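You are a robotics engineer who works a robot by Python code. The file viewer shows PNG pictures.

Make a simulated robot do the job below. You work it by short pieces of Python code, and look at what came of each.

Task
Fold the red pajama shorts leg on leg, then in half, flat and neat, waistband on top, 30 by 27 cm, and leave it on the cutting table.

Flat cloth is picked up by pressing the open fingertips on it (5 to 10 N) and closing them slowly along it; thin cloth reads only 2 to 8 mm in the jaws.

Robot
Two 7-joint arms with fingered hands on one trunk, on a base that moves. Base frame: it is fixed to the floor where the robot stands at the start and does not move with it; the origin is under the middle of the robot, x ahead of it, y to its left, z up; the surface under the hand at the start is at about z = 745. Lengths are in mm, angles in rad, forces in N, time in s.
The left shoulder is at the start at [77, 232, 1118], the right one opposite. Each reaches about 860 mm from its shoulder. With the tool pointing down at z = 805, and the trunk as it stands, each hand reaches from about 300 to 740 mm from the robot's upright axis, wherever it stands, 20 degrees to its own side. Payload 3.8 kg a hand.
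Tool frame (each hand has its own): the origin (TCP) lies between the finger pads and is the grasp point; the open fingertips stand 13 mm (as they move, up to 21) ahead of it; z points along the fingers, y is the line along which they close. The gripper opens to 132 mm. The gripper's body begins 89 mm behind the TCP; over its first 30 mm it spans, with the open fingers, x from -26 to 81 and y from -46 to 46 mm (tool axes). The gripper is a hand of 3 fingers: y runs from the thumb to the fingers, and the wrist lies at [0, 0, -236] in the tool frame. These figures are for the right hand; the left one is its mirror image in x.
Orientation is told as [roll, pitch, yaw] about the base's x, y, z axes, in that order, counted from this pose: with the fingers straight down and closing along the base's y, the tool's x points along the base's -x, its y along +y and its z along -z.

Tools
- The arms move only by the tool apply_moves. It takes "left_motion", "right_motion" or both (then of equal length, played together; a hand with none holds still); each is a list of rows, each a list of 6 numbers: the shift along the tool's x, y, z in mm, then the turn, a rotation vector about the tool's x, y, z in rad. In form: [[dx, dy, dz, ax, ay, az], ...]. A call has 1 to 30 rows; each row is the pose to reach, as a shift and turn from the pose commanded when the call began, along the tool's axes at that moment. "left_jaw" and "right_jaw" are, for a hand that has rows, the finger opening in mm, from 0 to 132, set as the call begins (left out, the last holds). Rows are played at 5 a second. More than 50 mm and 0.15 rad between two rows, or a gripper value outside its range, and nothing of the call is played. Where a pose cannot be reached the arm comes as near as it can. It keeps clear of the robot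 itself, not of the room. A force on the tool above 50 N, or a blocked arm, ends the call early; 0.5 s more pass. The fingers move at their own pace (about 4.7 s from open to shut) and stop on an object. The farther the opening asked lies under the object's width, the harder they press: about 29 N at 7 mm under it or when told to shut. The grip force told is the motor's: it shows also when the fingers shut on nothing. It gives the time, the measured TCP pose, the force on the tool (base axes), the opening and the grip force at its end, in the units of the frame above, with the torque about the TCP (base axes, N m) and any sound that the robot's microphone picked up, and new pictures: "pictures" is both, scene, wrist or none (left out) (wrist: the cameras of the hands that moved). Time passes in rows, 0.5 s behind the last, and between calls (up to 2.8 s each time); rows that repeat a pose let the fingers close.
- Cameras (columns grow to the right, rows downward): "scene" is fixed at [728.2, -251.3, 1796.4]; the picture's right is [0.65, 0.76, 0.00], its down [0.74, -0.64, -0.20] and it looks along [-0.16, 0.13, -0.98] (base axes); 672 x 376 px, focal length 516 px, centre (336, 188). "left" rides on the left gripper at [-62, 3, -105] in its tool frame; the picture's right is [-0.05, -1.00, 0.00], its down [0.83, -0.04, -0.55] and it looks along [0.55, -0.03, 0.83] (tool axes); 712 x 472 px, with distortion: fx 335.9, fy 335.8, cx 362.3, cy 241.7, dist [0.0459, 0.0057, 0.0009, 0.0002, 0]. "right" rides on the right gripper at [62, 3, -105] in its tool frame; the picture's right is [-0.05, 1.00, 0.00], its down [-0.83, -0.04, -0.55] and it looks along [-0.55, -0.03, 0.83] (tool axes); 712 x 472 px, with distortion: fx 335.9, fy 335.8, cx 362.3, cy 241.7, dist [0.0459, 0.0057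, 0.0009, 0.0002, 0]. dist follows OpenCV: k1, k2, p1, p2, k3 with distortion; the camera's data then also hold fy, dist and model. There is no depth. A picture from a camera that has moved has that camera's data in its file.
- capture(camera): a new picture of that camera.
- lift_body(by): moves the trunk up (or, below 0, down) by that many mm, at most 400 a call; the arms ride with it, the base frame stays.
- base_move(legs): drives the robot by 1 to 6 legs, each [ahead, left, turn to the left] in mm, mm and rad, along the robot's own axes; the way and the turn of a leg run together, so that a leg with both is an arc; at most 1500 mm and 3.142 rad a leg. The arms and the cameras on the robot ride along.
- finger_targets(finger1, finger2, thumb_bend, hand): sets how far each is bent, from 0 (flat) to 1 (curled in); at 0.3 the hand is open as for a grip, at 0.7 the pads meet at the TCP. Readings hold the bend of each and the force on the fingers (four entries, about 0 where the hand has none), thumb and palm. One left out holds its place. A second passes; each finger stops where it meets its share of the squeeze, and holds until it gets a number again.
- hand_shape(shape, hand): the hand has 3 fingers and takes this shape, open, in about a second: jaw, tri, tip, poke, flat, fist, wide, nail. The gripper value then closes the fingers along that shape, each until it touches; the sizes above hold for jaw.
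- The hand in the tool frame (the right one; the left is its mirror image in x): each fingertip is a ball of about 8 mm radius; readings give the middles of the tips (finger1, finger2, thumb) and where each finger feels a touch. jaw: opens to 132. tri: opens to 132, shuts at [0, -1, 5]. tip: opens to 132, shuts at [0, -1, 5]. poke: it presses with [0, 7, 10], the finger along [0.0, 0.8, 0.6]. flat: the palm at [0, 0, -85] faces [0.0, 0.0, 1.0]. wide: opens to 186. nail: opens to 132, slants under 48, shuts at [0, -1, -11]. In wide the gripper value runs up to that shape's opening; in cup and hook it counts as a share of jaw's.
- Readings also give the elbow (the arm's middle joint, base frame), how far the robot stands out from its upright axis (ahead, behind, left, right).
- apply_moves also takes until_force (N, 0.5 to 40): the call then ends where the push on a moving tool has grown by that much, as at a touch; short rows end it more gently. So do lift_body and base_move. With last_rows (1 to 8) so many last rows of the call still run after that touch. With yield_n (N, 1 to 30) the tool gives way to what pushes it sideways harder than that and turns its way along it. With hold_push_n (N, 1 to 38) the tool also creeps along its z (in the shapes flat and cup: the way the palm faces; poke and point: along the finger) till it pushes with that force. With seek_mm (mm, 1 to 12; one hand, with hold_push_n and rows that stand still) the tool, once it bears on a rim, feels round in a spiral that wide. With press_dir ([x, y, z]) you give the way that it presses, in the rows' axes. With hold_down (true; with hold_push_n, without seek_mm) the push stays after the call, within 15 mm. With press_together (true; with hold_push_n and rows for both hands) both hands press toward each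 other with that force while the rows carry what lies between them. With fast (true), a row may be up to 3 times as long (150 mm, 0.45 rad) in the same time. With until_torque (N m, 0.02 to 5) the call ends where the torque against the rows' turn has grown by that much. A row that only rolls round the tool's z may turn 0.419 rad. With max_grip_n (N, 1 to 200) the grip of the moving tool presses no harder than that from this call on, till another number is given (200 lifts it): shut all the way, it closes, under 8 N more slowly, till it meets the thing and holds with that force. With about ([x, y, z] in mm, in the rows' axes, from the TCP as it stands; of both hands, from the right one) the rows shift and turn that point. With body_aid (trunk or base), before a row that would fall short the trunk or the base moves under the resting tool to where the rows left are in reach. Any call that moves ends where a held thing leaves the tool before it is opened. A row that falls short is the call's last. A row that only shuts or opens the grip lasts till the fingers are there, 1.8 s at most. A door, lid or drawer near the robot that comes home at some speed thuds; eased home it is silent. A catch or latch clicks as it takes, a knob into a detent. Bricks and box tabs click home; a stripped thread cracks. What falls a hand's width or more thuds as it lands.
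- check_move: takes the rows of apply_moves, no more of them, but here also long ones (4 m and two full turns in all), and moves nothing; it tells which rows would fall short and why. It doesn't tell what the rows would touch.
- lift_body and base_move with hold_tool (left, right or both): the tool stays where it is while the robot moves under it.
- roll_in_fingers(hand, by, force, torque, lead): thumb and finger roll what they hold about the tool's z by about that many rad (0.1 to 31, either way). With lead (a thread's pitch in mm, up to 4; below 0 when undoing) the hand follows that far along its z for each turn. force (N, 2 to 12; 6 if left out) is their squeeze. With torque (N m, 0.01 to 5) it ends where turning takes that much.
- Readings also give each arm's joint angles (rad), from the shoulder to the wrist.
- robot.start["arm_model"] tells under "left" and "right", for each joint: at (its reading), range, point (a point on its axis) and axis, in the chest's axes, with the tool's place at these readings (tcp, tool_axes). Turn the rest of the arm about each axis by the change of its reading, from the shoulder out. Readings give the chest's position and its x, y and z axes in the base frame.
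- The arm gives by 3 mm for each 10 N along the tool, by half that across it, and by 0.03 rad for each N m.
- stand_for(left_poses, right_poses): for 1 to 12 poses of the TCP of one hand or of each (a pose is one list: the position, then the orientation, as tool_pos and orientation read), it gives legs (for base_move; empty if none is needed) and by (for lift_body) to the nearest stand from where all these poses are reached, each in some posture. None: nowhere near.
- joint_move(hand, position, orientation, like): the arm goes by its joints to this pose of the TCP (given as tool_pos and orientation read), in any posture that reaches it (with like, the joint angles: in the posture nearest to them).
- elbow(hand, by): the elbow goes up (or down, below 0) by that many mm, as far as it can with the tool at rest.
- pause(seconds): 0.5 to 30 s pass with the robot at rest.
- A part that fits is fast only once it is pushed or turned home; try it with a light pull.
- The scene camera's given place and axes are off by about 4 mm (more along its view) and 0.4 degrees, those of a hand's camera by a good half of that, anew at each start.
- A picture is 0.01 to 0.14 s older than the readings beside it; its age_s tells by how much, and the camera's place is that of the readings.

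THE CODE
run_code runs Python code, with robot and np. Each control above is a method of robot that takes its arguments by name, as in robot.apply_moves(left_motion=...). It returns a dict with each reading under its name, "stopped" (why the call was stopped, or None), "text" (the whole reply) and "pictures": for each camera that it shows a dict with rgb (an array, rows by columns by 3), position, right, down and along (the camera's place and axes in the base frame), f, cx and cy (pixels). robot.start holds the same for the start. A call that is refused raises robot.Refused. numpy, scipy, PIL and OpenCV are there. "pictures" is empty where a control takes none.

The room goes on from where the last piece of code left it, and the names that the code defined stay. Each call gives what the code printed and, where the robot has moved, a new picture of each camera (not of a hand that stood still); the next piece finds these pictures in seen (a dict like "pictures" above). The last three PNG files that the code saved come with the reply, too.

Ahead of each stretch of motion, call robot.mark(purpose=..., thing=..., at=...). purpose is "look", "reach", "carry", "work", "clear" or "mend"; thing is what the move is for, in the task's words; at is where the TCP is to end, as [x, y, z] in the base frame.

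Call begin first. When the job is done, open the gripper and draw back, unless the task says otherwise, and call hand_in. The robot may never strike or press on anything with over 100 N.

Request:
begin()

```text
The code runs in /workdir/runs/start0.
time_s: 0.0
left_tool_pos: [435.8, -28.9, 990.5]
left_orientation: [0.002, 0.001, -0.007]
left_contact_force: [0.0, 0.0, 0.0]
left_wrist_torque: [0.0, 0.0, 0.0]
left_finger_gap: 131.8
left_gripper_force: 0.1
left_shape: jaw
left_bend: [0.3, 0.3, 0.3]
left_finger forces: [0.0, 0.1, 0.0, 0.0, 0.1, 0.0]
left_fingertips: [[-11.6, 74.2, 5.9], [11.8, 73.7, 4.9], [0.8, -75.3, 4.3]]
left_joint angles: [2.597, 0.684, -1.815, 1.686, -0.937, 1.258, -0.253]
left_elbow: [343.0, 244.9, 1302.0]
right_tool_pos: [334.5, -288.4, 1047.9]
right_orientation: [0.002, -0.007, -0.002]
right_contact_force: [0.0, 0.0, 0.0]
right_wrist_torque: [0.0, 0.0, 0.0]
right_finger_gap: 131.8
right_gripper_force: 0.0
right_shape: jaw
right_bend: [0.3, 0.3, 0.3]
right_finger forces: [0.0, 0.0, 0.1, 0.0, 0.0, 0.1]
right_fingertips: [[11.0, 74.0, 5.0], [-12.2, 73.8, 4.9], [0.1, -75.1, 4.2]]
right_joint angles: [0.518, 2.229, 0.325, 2.19, -0.838, 1.491, 2.393]
right_elbow: [114.0, -491.8, 1287.2]
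trunk travel left (down, up): [-397.0, 85.0]
robot x, y, heading: [-2.3, -1.9, -0.006]
stands out: [520.0, 280.0, 310.0, 570.0]
chest position: [34.8, -0.3, 1097.3]
chest axes: [[0.9118, 0.0, -0.4106], [0.0, 1.0, 0.0], [0.4106, 0.0, 0.9118]]
at 0 s; pictures: scene, right, left
```

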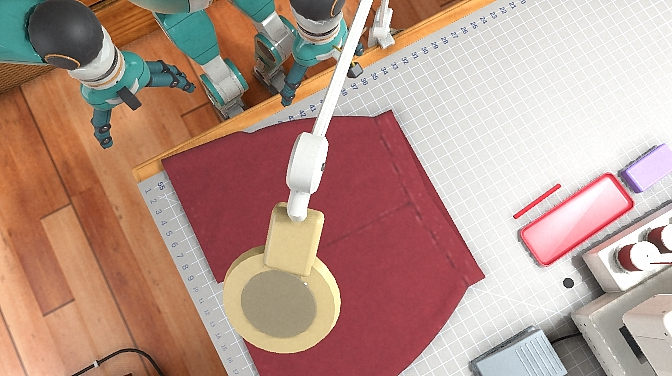

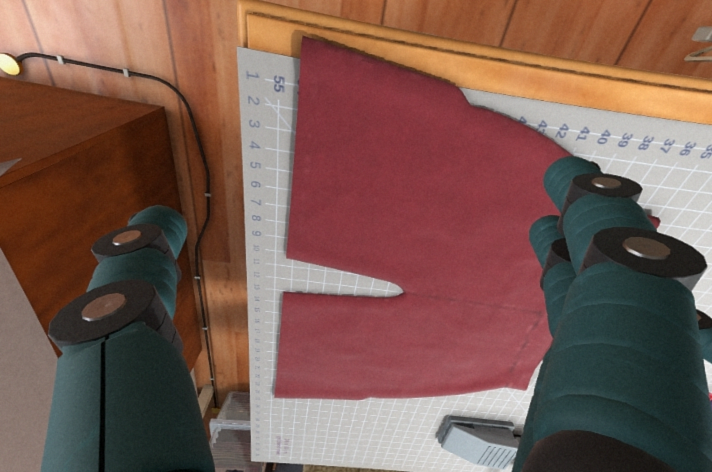

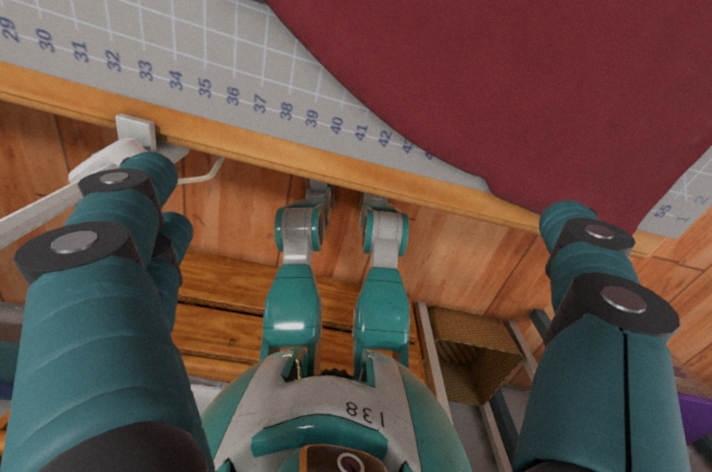

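```python
import numpy as np, cv2
from PIL import Image
S=robot.start
print(S.keys())
for k,v in S['pictures'].items():
    print(k,{a:(b if a!='rgb' else b.shape) for a,b in v.items()})
print(S['arm_model'])
for k,v in S['pictures'].items():
    Image.fromarray(v['rgb']).resize((v['rgb'].shape[1]*2,v['rgb'].shape[0]*2),Image.LANCZOS).save(f'start_{k}.png')
```

```text
dict_keys(['stopped', 'text', 'time_s', 'left_tool_pos', 'left_orientation', 'left_contact_force', 'left_wrist_torque', 'left_finger_gap', 'left_gripper_force', 'left_shape', 'left_bend', 'left_finger forces', 'left_fingertips', 'left_joint angles', 'left_elbow', 'right_tool_pos', 'right_orientation', 'right_contact_force', 'right_wrist_torque', 'right_finger_gap', 'right_gripper_force', 'right_shape', 'right_bend', 'right_finger forces', 'right_fingertips', 'right_joint angles', 'right_elbow', 'trunk travel left (down, up)', 'robot x, y, heading', 'stands out', 'chest position', 'chest axes', 'pictures', 'arm_model'])
scene {'position': array([ 728.2, -251.3, 1796.4]), 'right': array([0.6509, 0.7591, 0.    ]), 'down': array([ 0.7431, -0.6372, -0.2047]), 'along': array([-0.1554,  0.1332, -0.9788]), 'f': 516.5, 'cx': 336.0, 'cy': 188.0, 'age_s': 0.023, 'rgb': (376, 672, 3)}
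right {'position': array([ 272.1, -284.8, 1151.9]), 'right': array([5.270e-02, 9.986e-01, 4.000e-04]), 'down': array([ 0.8257, -0.0438,  0.5625]), 'along': array([ 0.5617, -0.0294, -0.8268]), 'f': 335.9, 'cx': 362.3, 'cy': 241.7, 'fy': 335.8, 'dist': array([0.0459, 0.0057, 0.0009, 0.0002, 0.    ]), 'model': 'radial', 'age_s': 0.045, 'rgb': (472, 712, 3)}
left {'position': array([ 499. ,  -26.4, 1094.3]), 'right': array([ 0.0451, -0.999 , -0.001 ]), 'down': array([-0.8313, -0.0381,  0.5545]), 'along': array([-0.554 , -0.0243, -0.8322]), 'f': 335.9, 'cx': 362.3, 'cy': 241.7, 'fy': 335.8, 'dist': array([0.0459, 0.0057, 0.0009, 0.0002, 0.    ]), 'model': 'radial', 'age_s': 0.045, 'rgb': (472, 712, 3)}
{'left': {'at': [2.59688, 0.68452, -1.81514, 1.68669, -0.93689, 1.25821, -0.25237], 'range': [[-1.15192, 2.96706], [-0.40143, 2.56563], [-2.56563, 2.56563], [0.03491, 2.51327], [-2.86234, 2.86234], [-2.00713, 2.00713], [-3.00197, 3.00197]], 'point': [[20.0, 173.9, 0.0], [30.6, 231.7, 36.2], [77.0, 243.7, 120.1], [197.1, 244.7, 313.5], [244.7, 157.3, 320.8], [313.0, -29.3, 282.7], [335.5, -29.2, 232.6]], 'axis': [[0.0, -0.9553, -0.2955], [-0.8553, -0.1531, 0.495], [-0.4803, -0.124, -0.8683], [0.7829, 0.3858, -0.4881], [-0.3373, 0.9224, 0.188], [0.8849, 0.2426, 0.3975], [-0.4093, -0.0022, 0.9124]], 'slides': [False, False, False, False, False, False, False], 'tcp': [409.7, -28.8, 67.1], 'tool_axes': [[-0.9124, 0.0073, -0.4092], [0.0058, 1.0, 0.005], [0.4093, 0.0022, -0.9124]]}, 'right': {'at': [0.51766, 2.22931, 0.32481, 2.19021, -0.83846, 1.48964, 2.39302], 'range': [[-1.15192, 2.96706], [-0.40143, 2.56563], [-2.56563, 2.56563], [0.03491, 2.51327], [-2.86234, 2.86234], [-2.00713, 2.00713], [-3.00197, 3.00197]], 'point': [[20.0, -173.9, 0.0], [30.1, -242.1, 2.6], [13.3, -319.9, 57.5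], [-5.9, -492.0, 205.3], [63.5, -436.3, 250.4], [195.2, -288.7, 292.9], [218.2, -288.6, 242.9]], 'axis': [[0.0, -0.9553, 0.2955], [-0.869, -0.1462, -0.4728], [-0.1736, -0.8045, 0.568], [-0.7165, 0.4989, 0.4876], [0.6509, 0.7295, 0.2101], [-0.6656, 0.6815, -0.304], [0.4165, 0.0013, -0.9091]], 'slides': [False, False, False, False, False, False, False], 'tcp': [293.7, -288.4, 78.0], 'tool_axes': [[-0.9091, 0.0014, -0.4165], [0.0007, 1.0, 0.0017], [0.4165, 0.0013, -0.9091]]}}
at 0 s; pictures: start_scene.png, start_right.png, start_left.png
```

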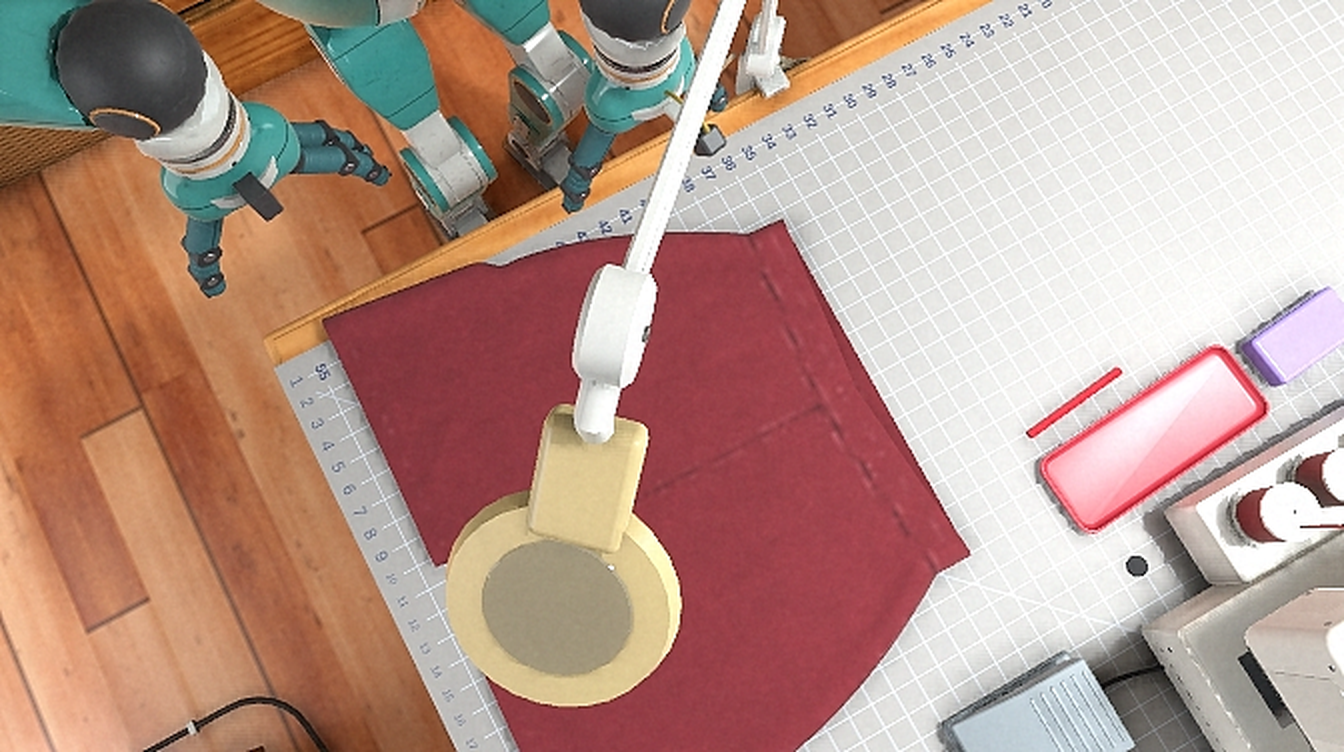

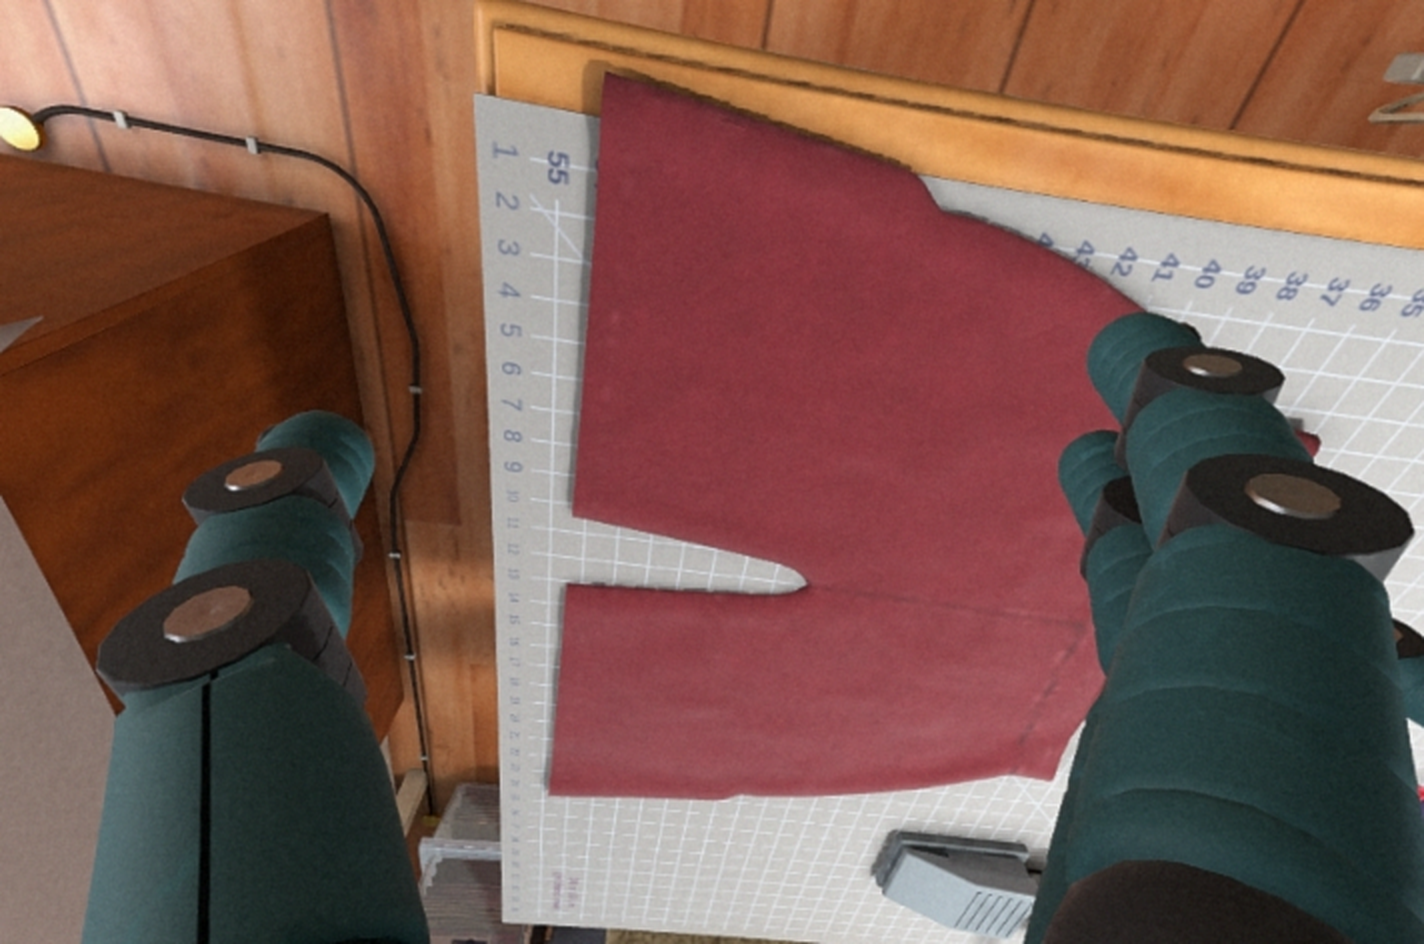

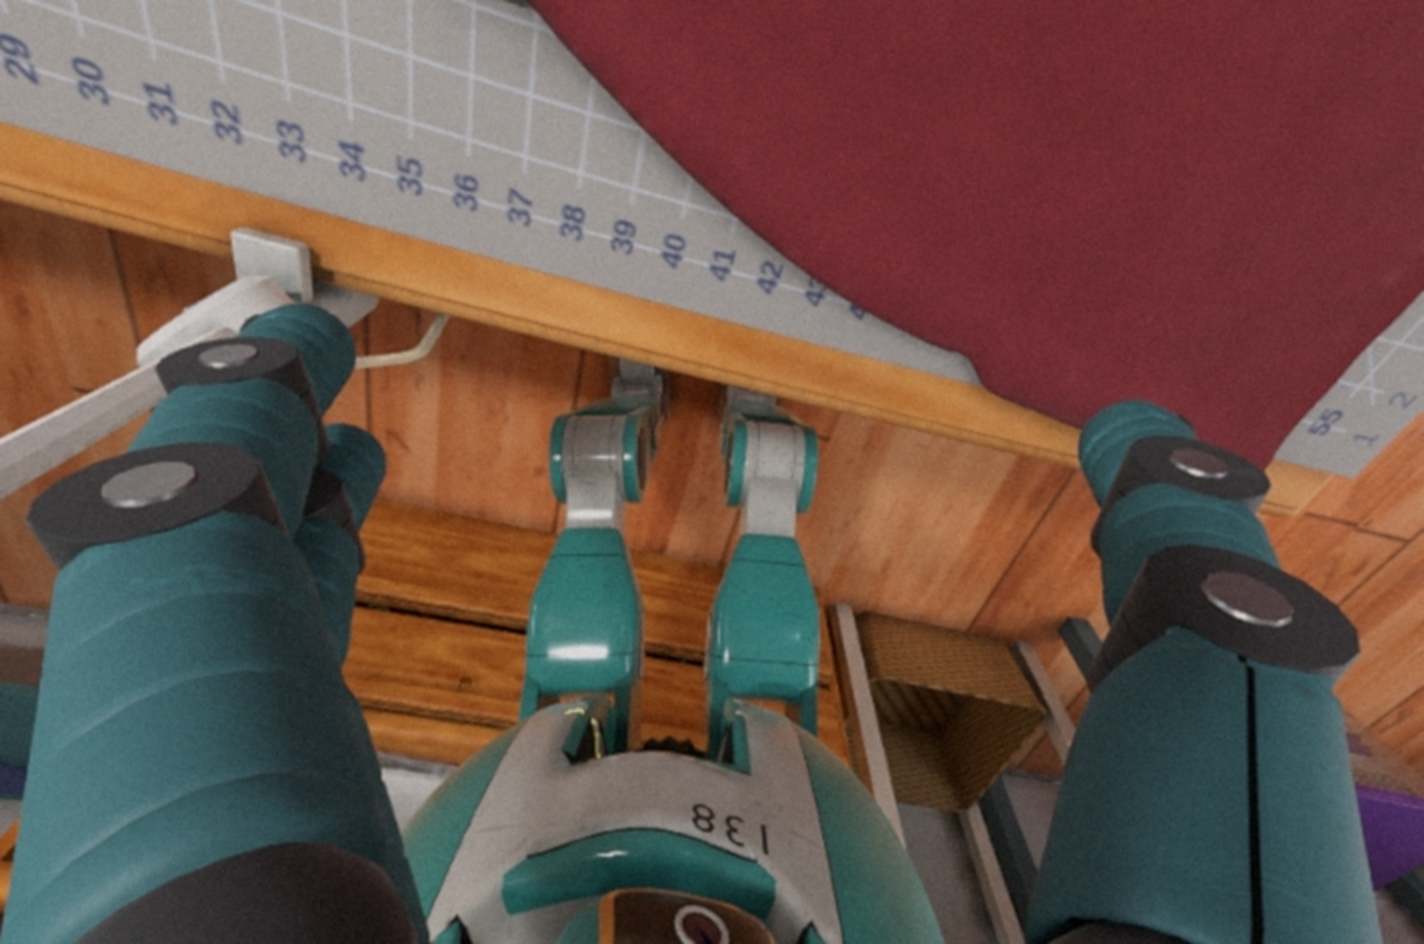

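```python
def proj(c,P):
    P=np.asarray(P,float); d=P-np.array(c['position'])
    x=d@np.array(c['right']); y=d@np.array(c['down']); z=d@np.array(c['along'])
    xn=x/z; yn=y/z
    if 'dist' in c:
        k1,k2,p1,p2,k3=c['dist']; r2=xn*xn+yn*yn
        f=1+k1*r2+k2*r2*r2+k3*r2**3
        xd=xn*f+2*p1*xn*yn+p2*(r2+2*xn*xn); yd=yn*f+p1*(r2+2*yn*yn)+2*p2*xn*yn
        xn,yn=xd,yd
    u=c['f']*xn+c['cx']; v=c.get('fy',c['f'])*yn+c['cy']
    u=np.where(z>0,u,-1e4)
    return np.stack([u,v],-1)
def ray(c,u,v):
    if 'dist' in c:
        K=np.array([[c['f'],0,c['cx']],[0,c.get('fy',c['f']),c['cy']],[0,0,1]])
        xn,yn=cv2.undistortPoints(np.array([[[u,v]]],float),K,np.array(c['dist']))[0,0]
    else: xn,yn=(u-c['cx'])/c['f'],(v-c['cy'])/c['f']
    return np.array(c['along'])+xn*np.array(c['right'])+yn*np.array(c['down'])
def onz(c,u,v,z=745):
    d=ray(c,u,v); p=np.array(c['position']); return p+d*(z-p[2])/d[2]
def ortho(c,z=745,x0=200,x1=1100,y0=-600,y1=400,s=1.0,grid=True):
    # image: up = +x, left = +y
    xs=np.arange(x1,x0,-1/s); ys=np.arange(y1,y0,-1/s)
    X,Y=np.meshgrid(xs,ys,indexing='ij')
    uv=proj(c,np.stack([X,Y,np.full_like(X,z)],-1)).astype(np.float32)
    im=cv2.remap(c['rgb'],uv[...,0],uv[...,1],cv2.INTER_CUBIC)
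    im=np.ascontiguousarray(im)
    if grid:
        for x in range(int(np.ceil(x0/100)*100),x1,100):
            r=int((x1-x)*s); cv2.line(im,(0,r),(im.shape[1],r),(0,255,255),1); cv2.putText(im,f'x{x}',(2,r-2),0,0.4,(255,255,0),1)
        for y in range(int(np.ceil(y0/100)*100),y1,100):
            r=int((y1-y)*s); cv2.line(im,(r,0),(r,im.shape[0]),(0,255,255),1); cv2.putText(im,f'y{y}',(r+2,12),0,0.4,(255,255,0),1)
    return im
P0=S['pictures']
for k in P0: Image.fromarray(ortho(P0[k])).save(f'o_{k}.png')
```

```text
at 0 s; pictures: o_scene.png, o_right.png, o_left.png
```

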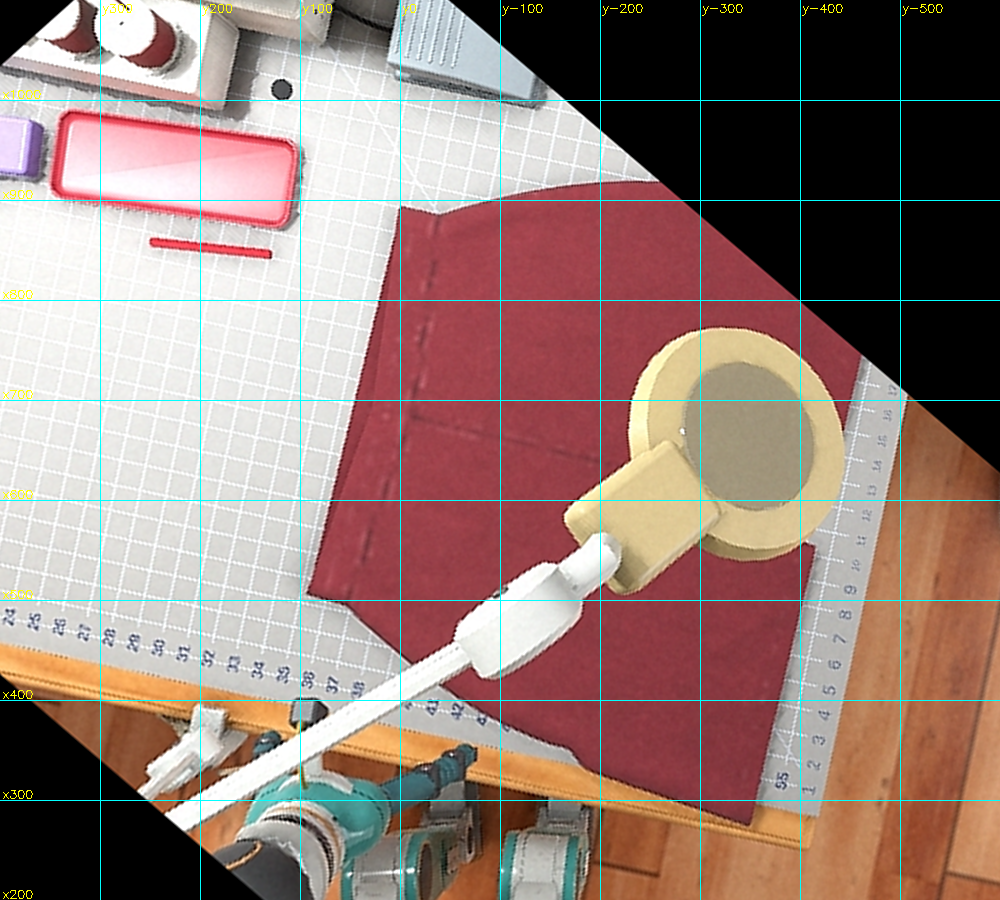

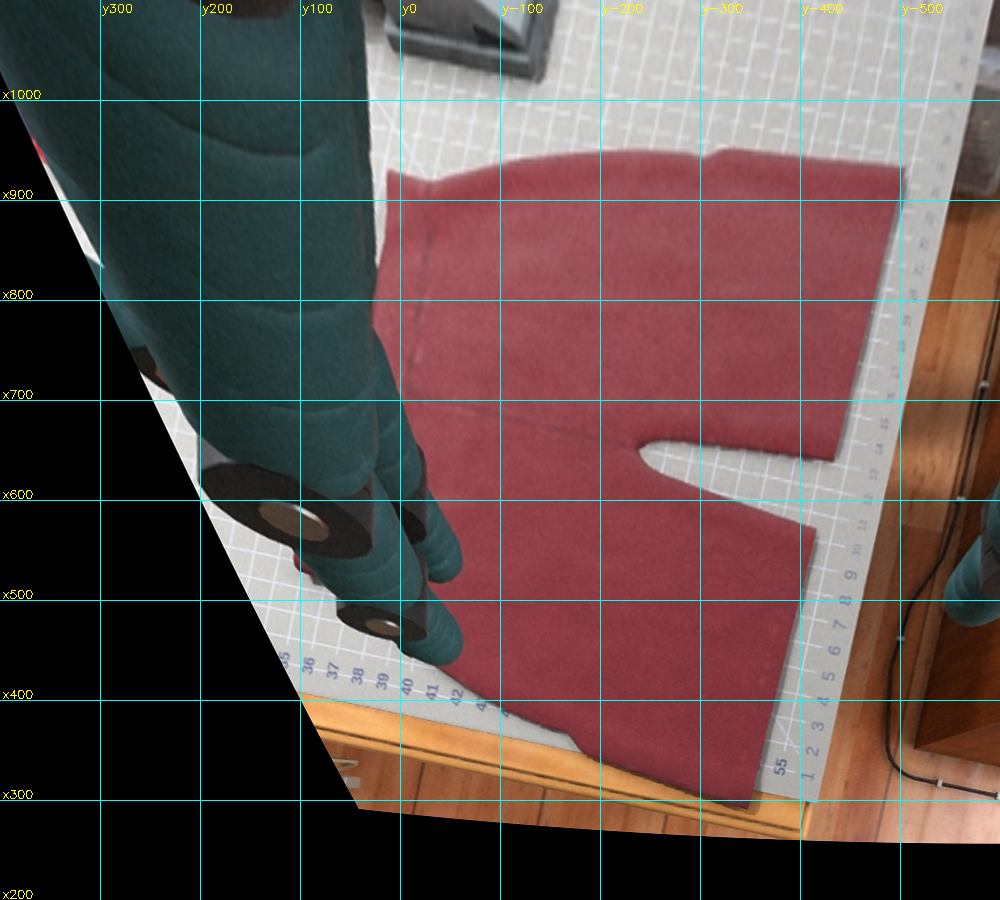

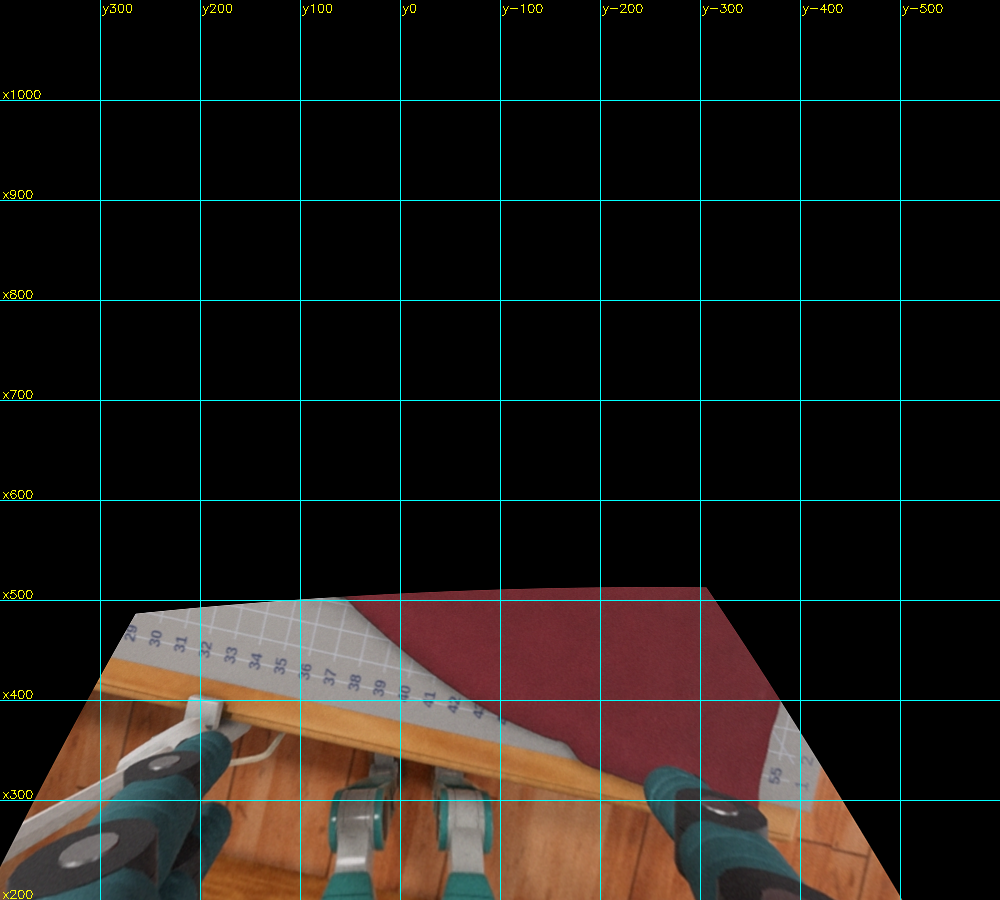

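```python
def crop(c,u0,v0,u1,v1,s,name,tick=20):
    im=cv2.resize(c['rgb'][v0:v1,u0:u1],None,fx=s,fy=s,interpolation=cv2.INTER_CUBIC)
    im=np.ascontiguousarray(im)
    for u in range(int(np.ceil(u0/tick)*tick),u1,tick):
        x=int((u-u0+0.5)*s); cv2.line(im,(x,0),(x,8),(0,255,0),1); cv2.putText(im,str(u),(x+2,18),0,0.4,(0,255,0),1)
    for v in range(int(np.ceil(v0/tick)*tick),v1,tick):
        y=int((v-v0+0.5)*s); cv2.line(im,(0,y),(8,y),(0,255,0),1); cv2.putText(im,str(v),(10,y+4),0,0.4,(0,255,0),1)
    Image.fromarray(im).save(name)
crop(P0['scene'],270,0,440,150,7,'a.png',10)
crop(P0['left'],0,90,240,270,5,'b.png',10)
crop(P0['right'],150,300,712,472,2,'c.png',20)
```

```text
at 0 s; pictures: a.png, b.png, c.png
```

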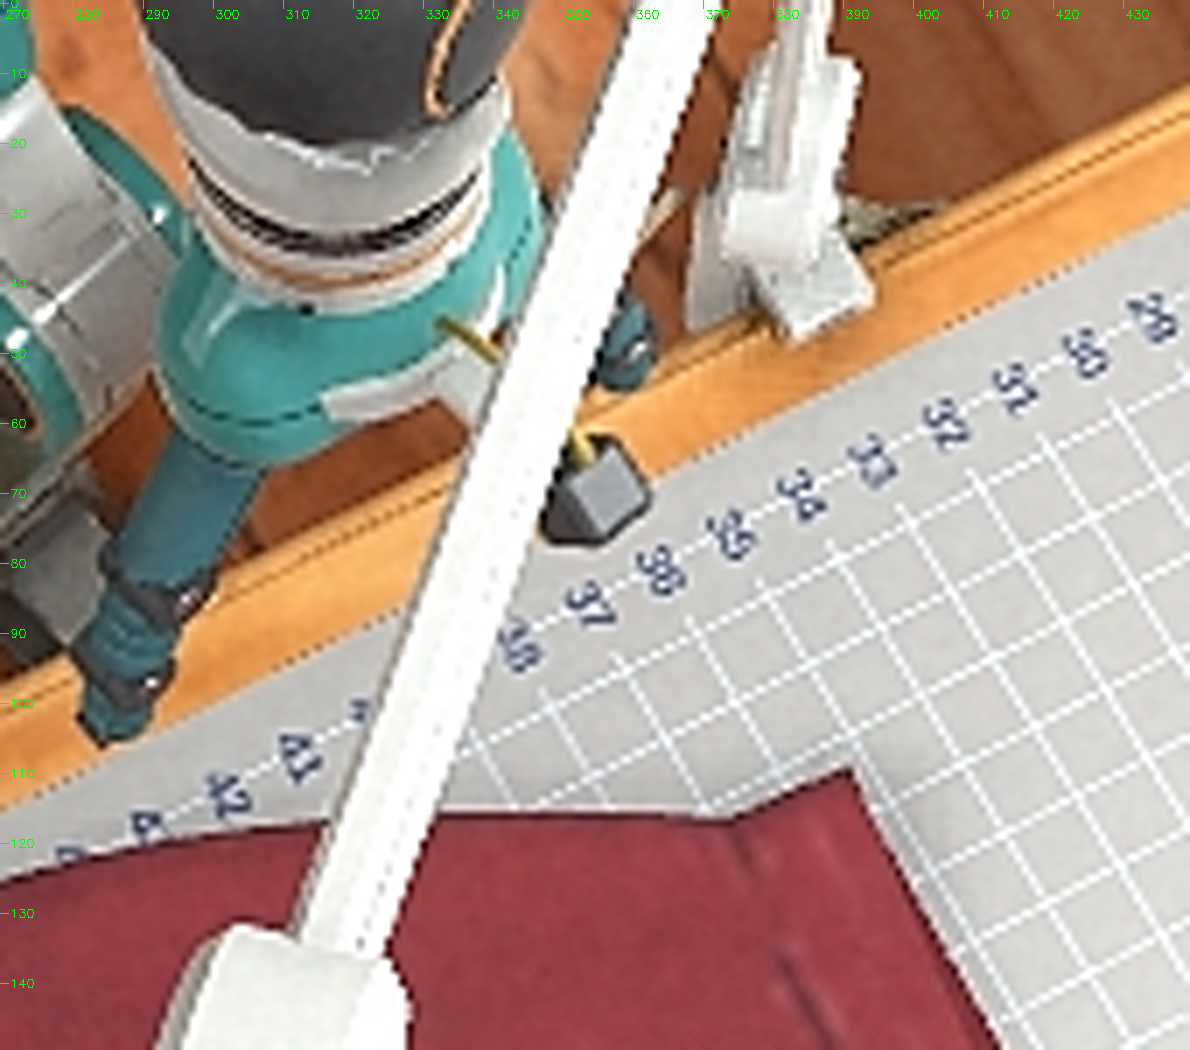

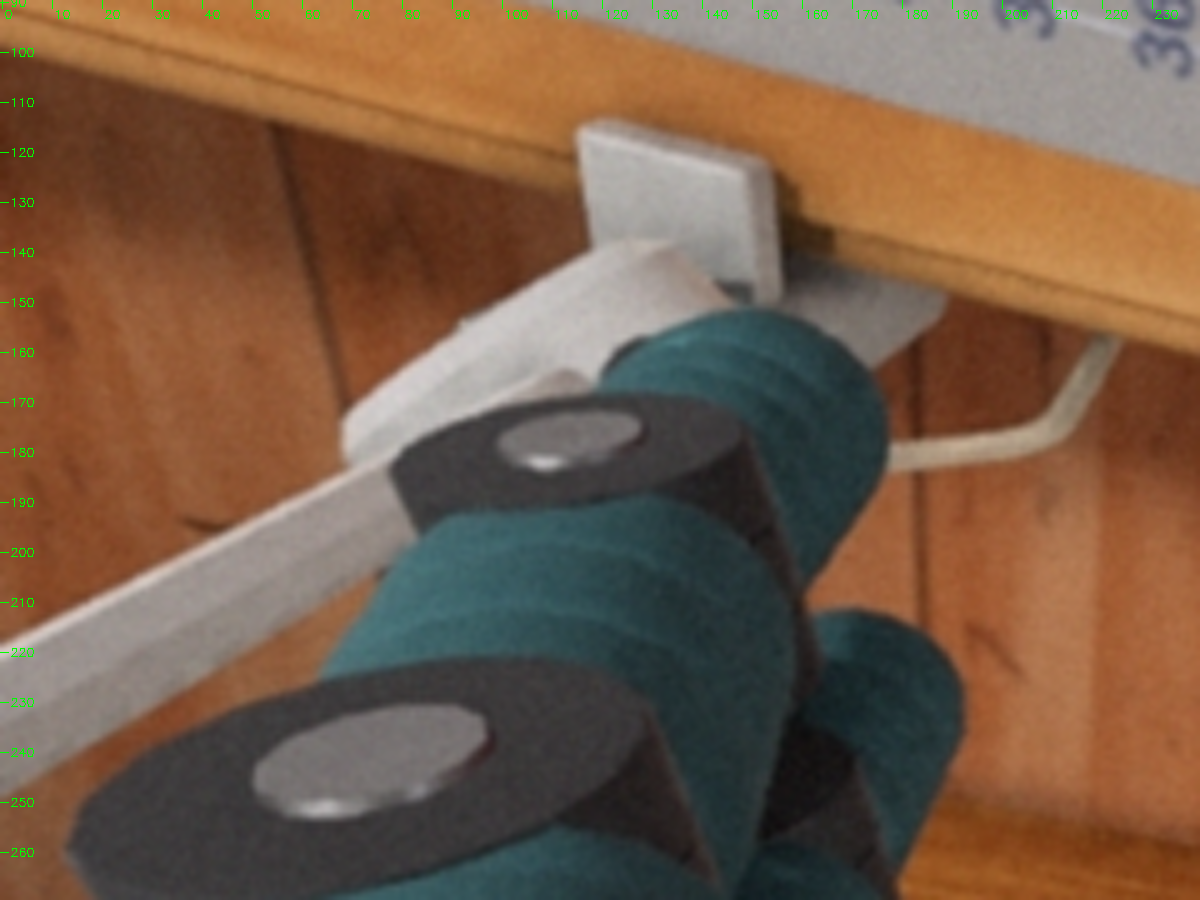

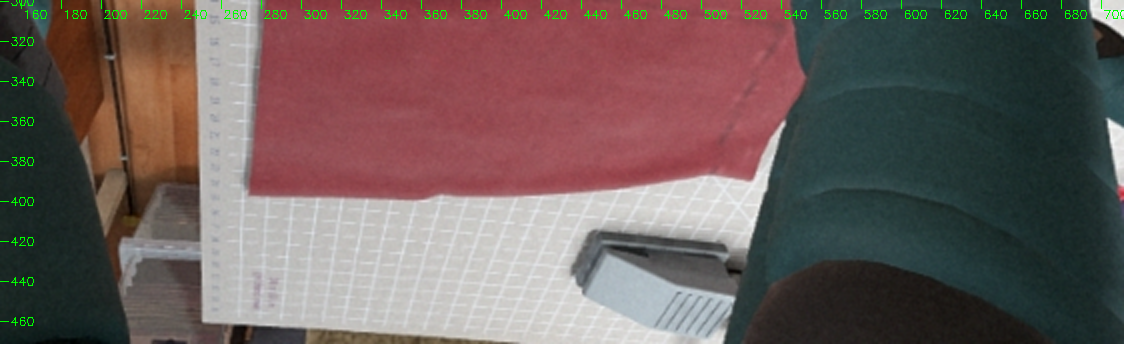

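```python
def plane(c,a,b):
    n=np.cross(ray(c,*a),ray(c,*b)); n/=np.linalg.norm(n); return n,n@np.array(c['position'])
n1,d1=plane(P0['left'],(70,197),(0,234))
n2,d2=plane(P0['scene'],(381,27),(384.5,0))
print(n1,n2,np.degrees(np.arccos(abs(n1@n2))))
for z in (750,800,900,1000,1100,1200,1300,1400):
    A=np.array([n1,n2,[0,0,1]]); print(z,np.linalg.solve(A,[d1,d2,z]).round())
def tri(obs):
    A=np.zeros((3,3));b=np.zeros(3)
    for c,u,v in obs:
        d=ray(c,u,v);d/=np.linalg.norm(d);M=np.eye(3)-np.outer(d,d);A+=M;b+=M@np.array(c['position'])
    p=np.linalg.solve(A,b)
    res=[np.linalg.norm(np.cross(p-np.array(c['position']),ray(c,u,v)/np.linalg.norm(ray(c,u,v)))) for c,u,v in obs]
    return p.round(1),np.round(res,1)
print('clamp corner',tri([(P0['left'],115,116),(P0['scene'],394,41)]))
print('near hem corner',tri([(P0['right'],302.5,36),(P0['scene'],162,159.5)]))
print('near inner hem',tri([(P0['right'],286.5,257.5),(P0['scene'],216.5,282)]))
print('far waist',tri([(P0['right'],526,389),(P0['scene'],484.5,276.5)]))
print('near waist',tri([(P0['right'],660,217),(P0['scene'],391,109.5)]))
print('mat corner',tri([(P0['right'],237,46.5),(P0['scene'],137,183.5)]),tri([(P0['right'],237,46.5),(P0['left'],676,238.5)]))
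crop(P0['scene'],190,110,370,370,4,'a.png',10)
```

```text
[ 0.87487861  0.48338931 -0.03036782] [0.74744715 0.66405012 0.01897868] 13.006660179821449
750 [375. 176. 750.]
800 [382. 167. 800.]
900 [395. 149. 900.]
1000 [ 409.  131. 1000.]
1100 [ 422.  113. 1100.]
1200 [ 435.   95. 1200.]
1300 [ 449.   77. 1300.]
1400 [ 462.   59. 1400.]
clamp corner (array([408.9, 187.8, 782.1]), array([4.3, 4.3]))
near hem corner (array([ 289.8, -342.8,  775.8]), array([0.7, 0.7]))
near inner hem (array([ 555.5, -410.1,  766.4]), array([1.8, 1.8]))
far waist (array([889.3,  -4.8, 768.3]), array([0.8, 0.8]))
near waist (array([513.8,  83.9, 768.2]), array([2.4, 2.4]))
mat corner (array([ 295.4, -410.5,  769.1]), array([2.5, 2.5])) (array([ 293.5, -411. ,  748.1]), array([5.3, 5.3]))
at 0 s; pictures: a.png
```

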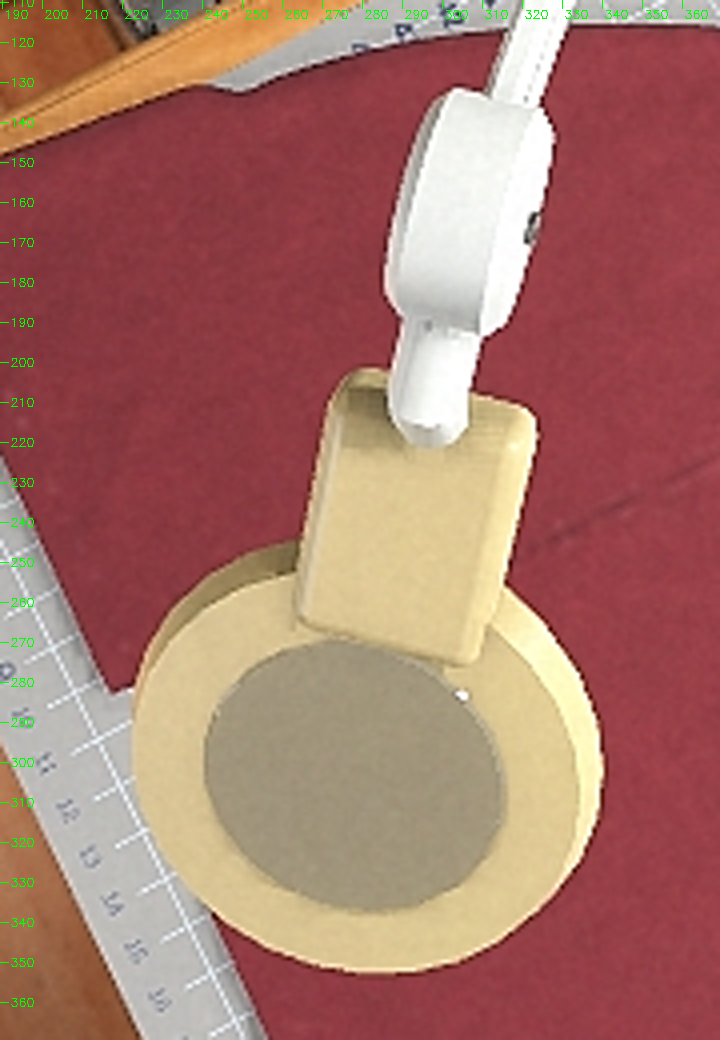

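```python
def rect(c,z,org,ang,a0,a1,b0,b1,s=2.0):
    # a: along table depth (away), b: to the left. image up=+a, left=+b
    ea=np.array([np.cos(ang),np.sin(ang),0]); eb=np.array([-np.sin(ang),np.cos(ang),0])
    A,B=np.meshgrid(np.arange(a1,a0,-1/s),np.arange(b1,b0,-1/s),indexing='ij')
    P=np.array([org[0],org[1],z])+A[...,None]*ea+B[...,None]*eb
    uv=proj(c,P).astype(np.float32)
    return np.ascontiguousarray(cv2.remap(c['rgb'],uv[...,0],uv[...,1],cv2.INTER_CUBIC))
ang=np.radians(-10.5)
for k in P0:
    im=rect(P0[k],748,(290,-415),ang,-60,800,-40,900,1.5)
    for a in range(0,800,100):
        r=int((800-a)*1.5); cv2.line(im,(0,r),(12,r),(0,255,0),1); cv2.putText(im,str(a),(14,r+4),0,0.4,(0,255,0),1)
    for b in range(0,900,100):
        r=int((900-b)*1.5); cv2.line(im,(r,0),(r,12),(0,255,0),1); cv2.putText(im,str(b),(r,24),0,0.4,(0,255,0),1)
    Image.fromarray(im).save(f'r_{k}.png')
```

```text
at 0 s; pictures: r_scene.png, r_right.png, r_left.png
```

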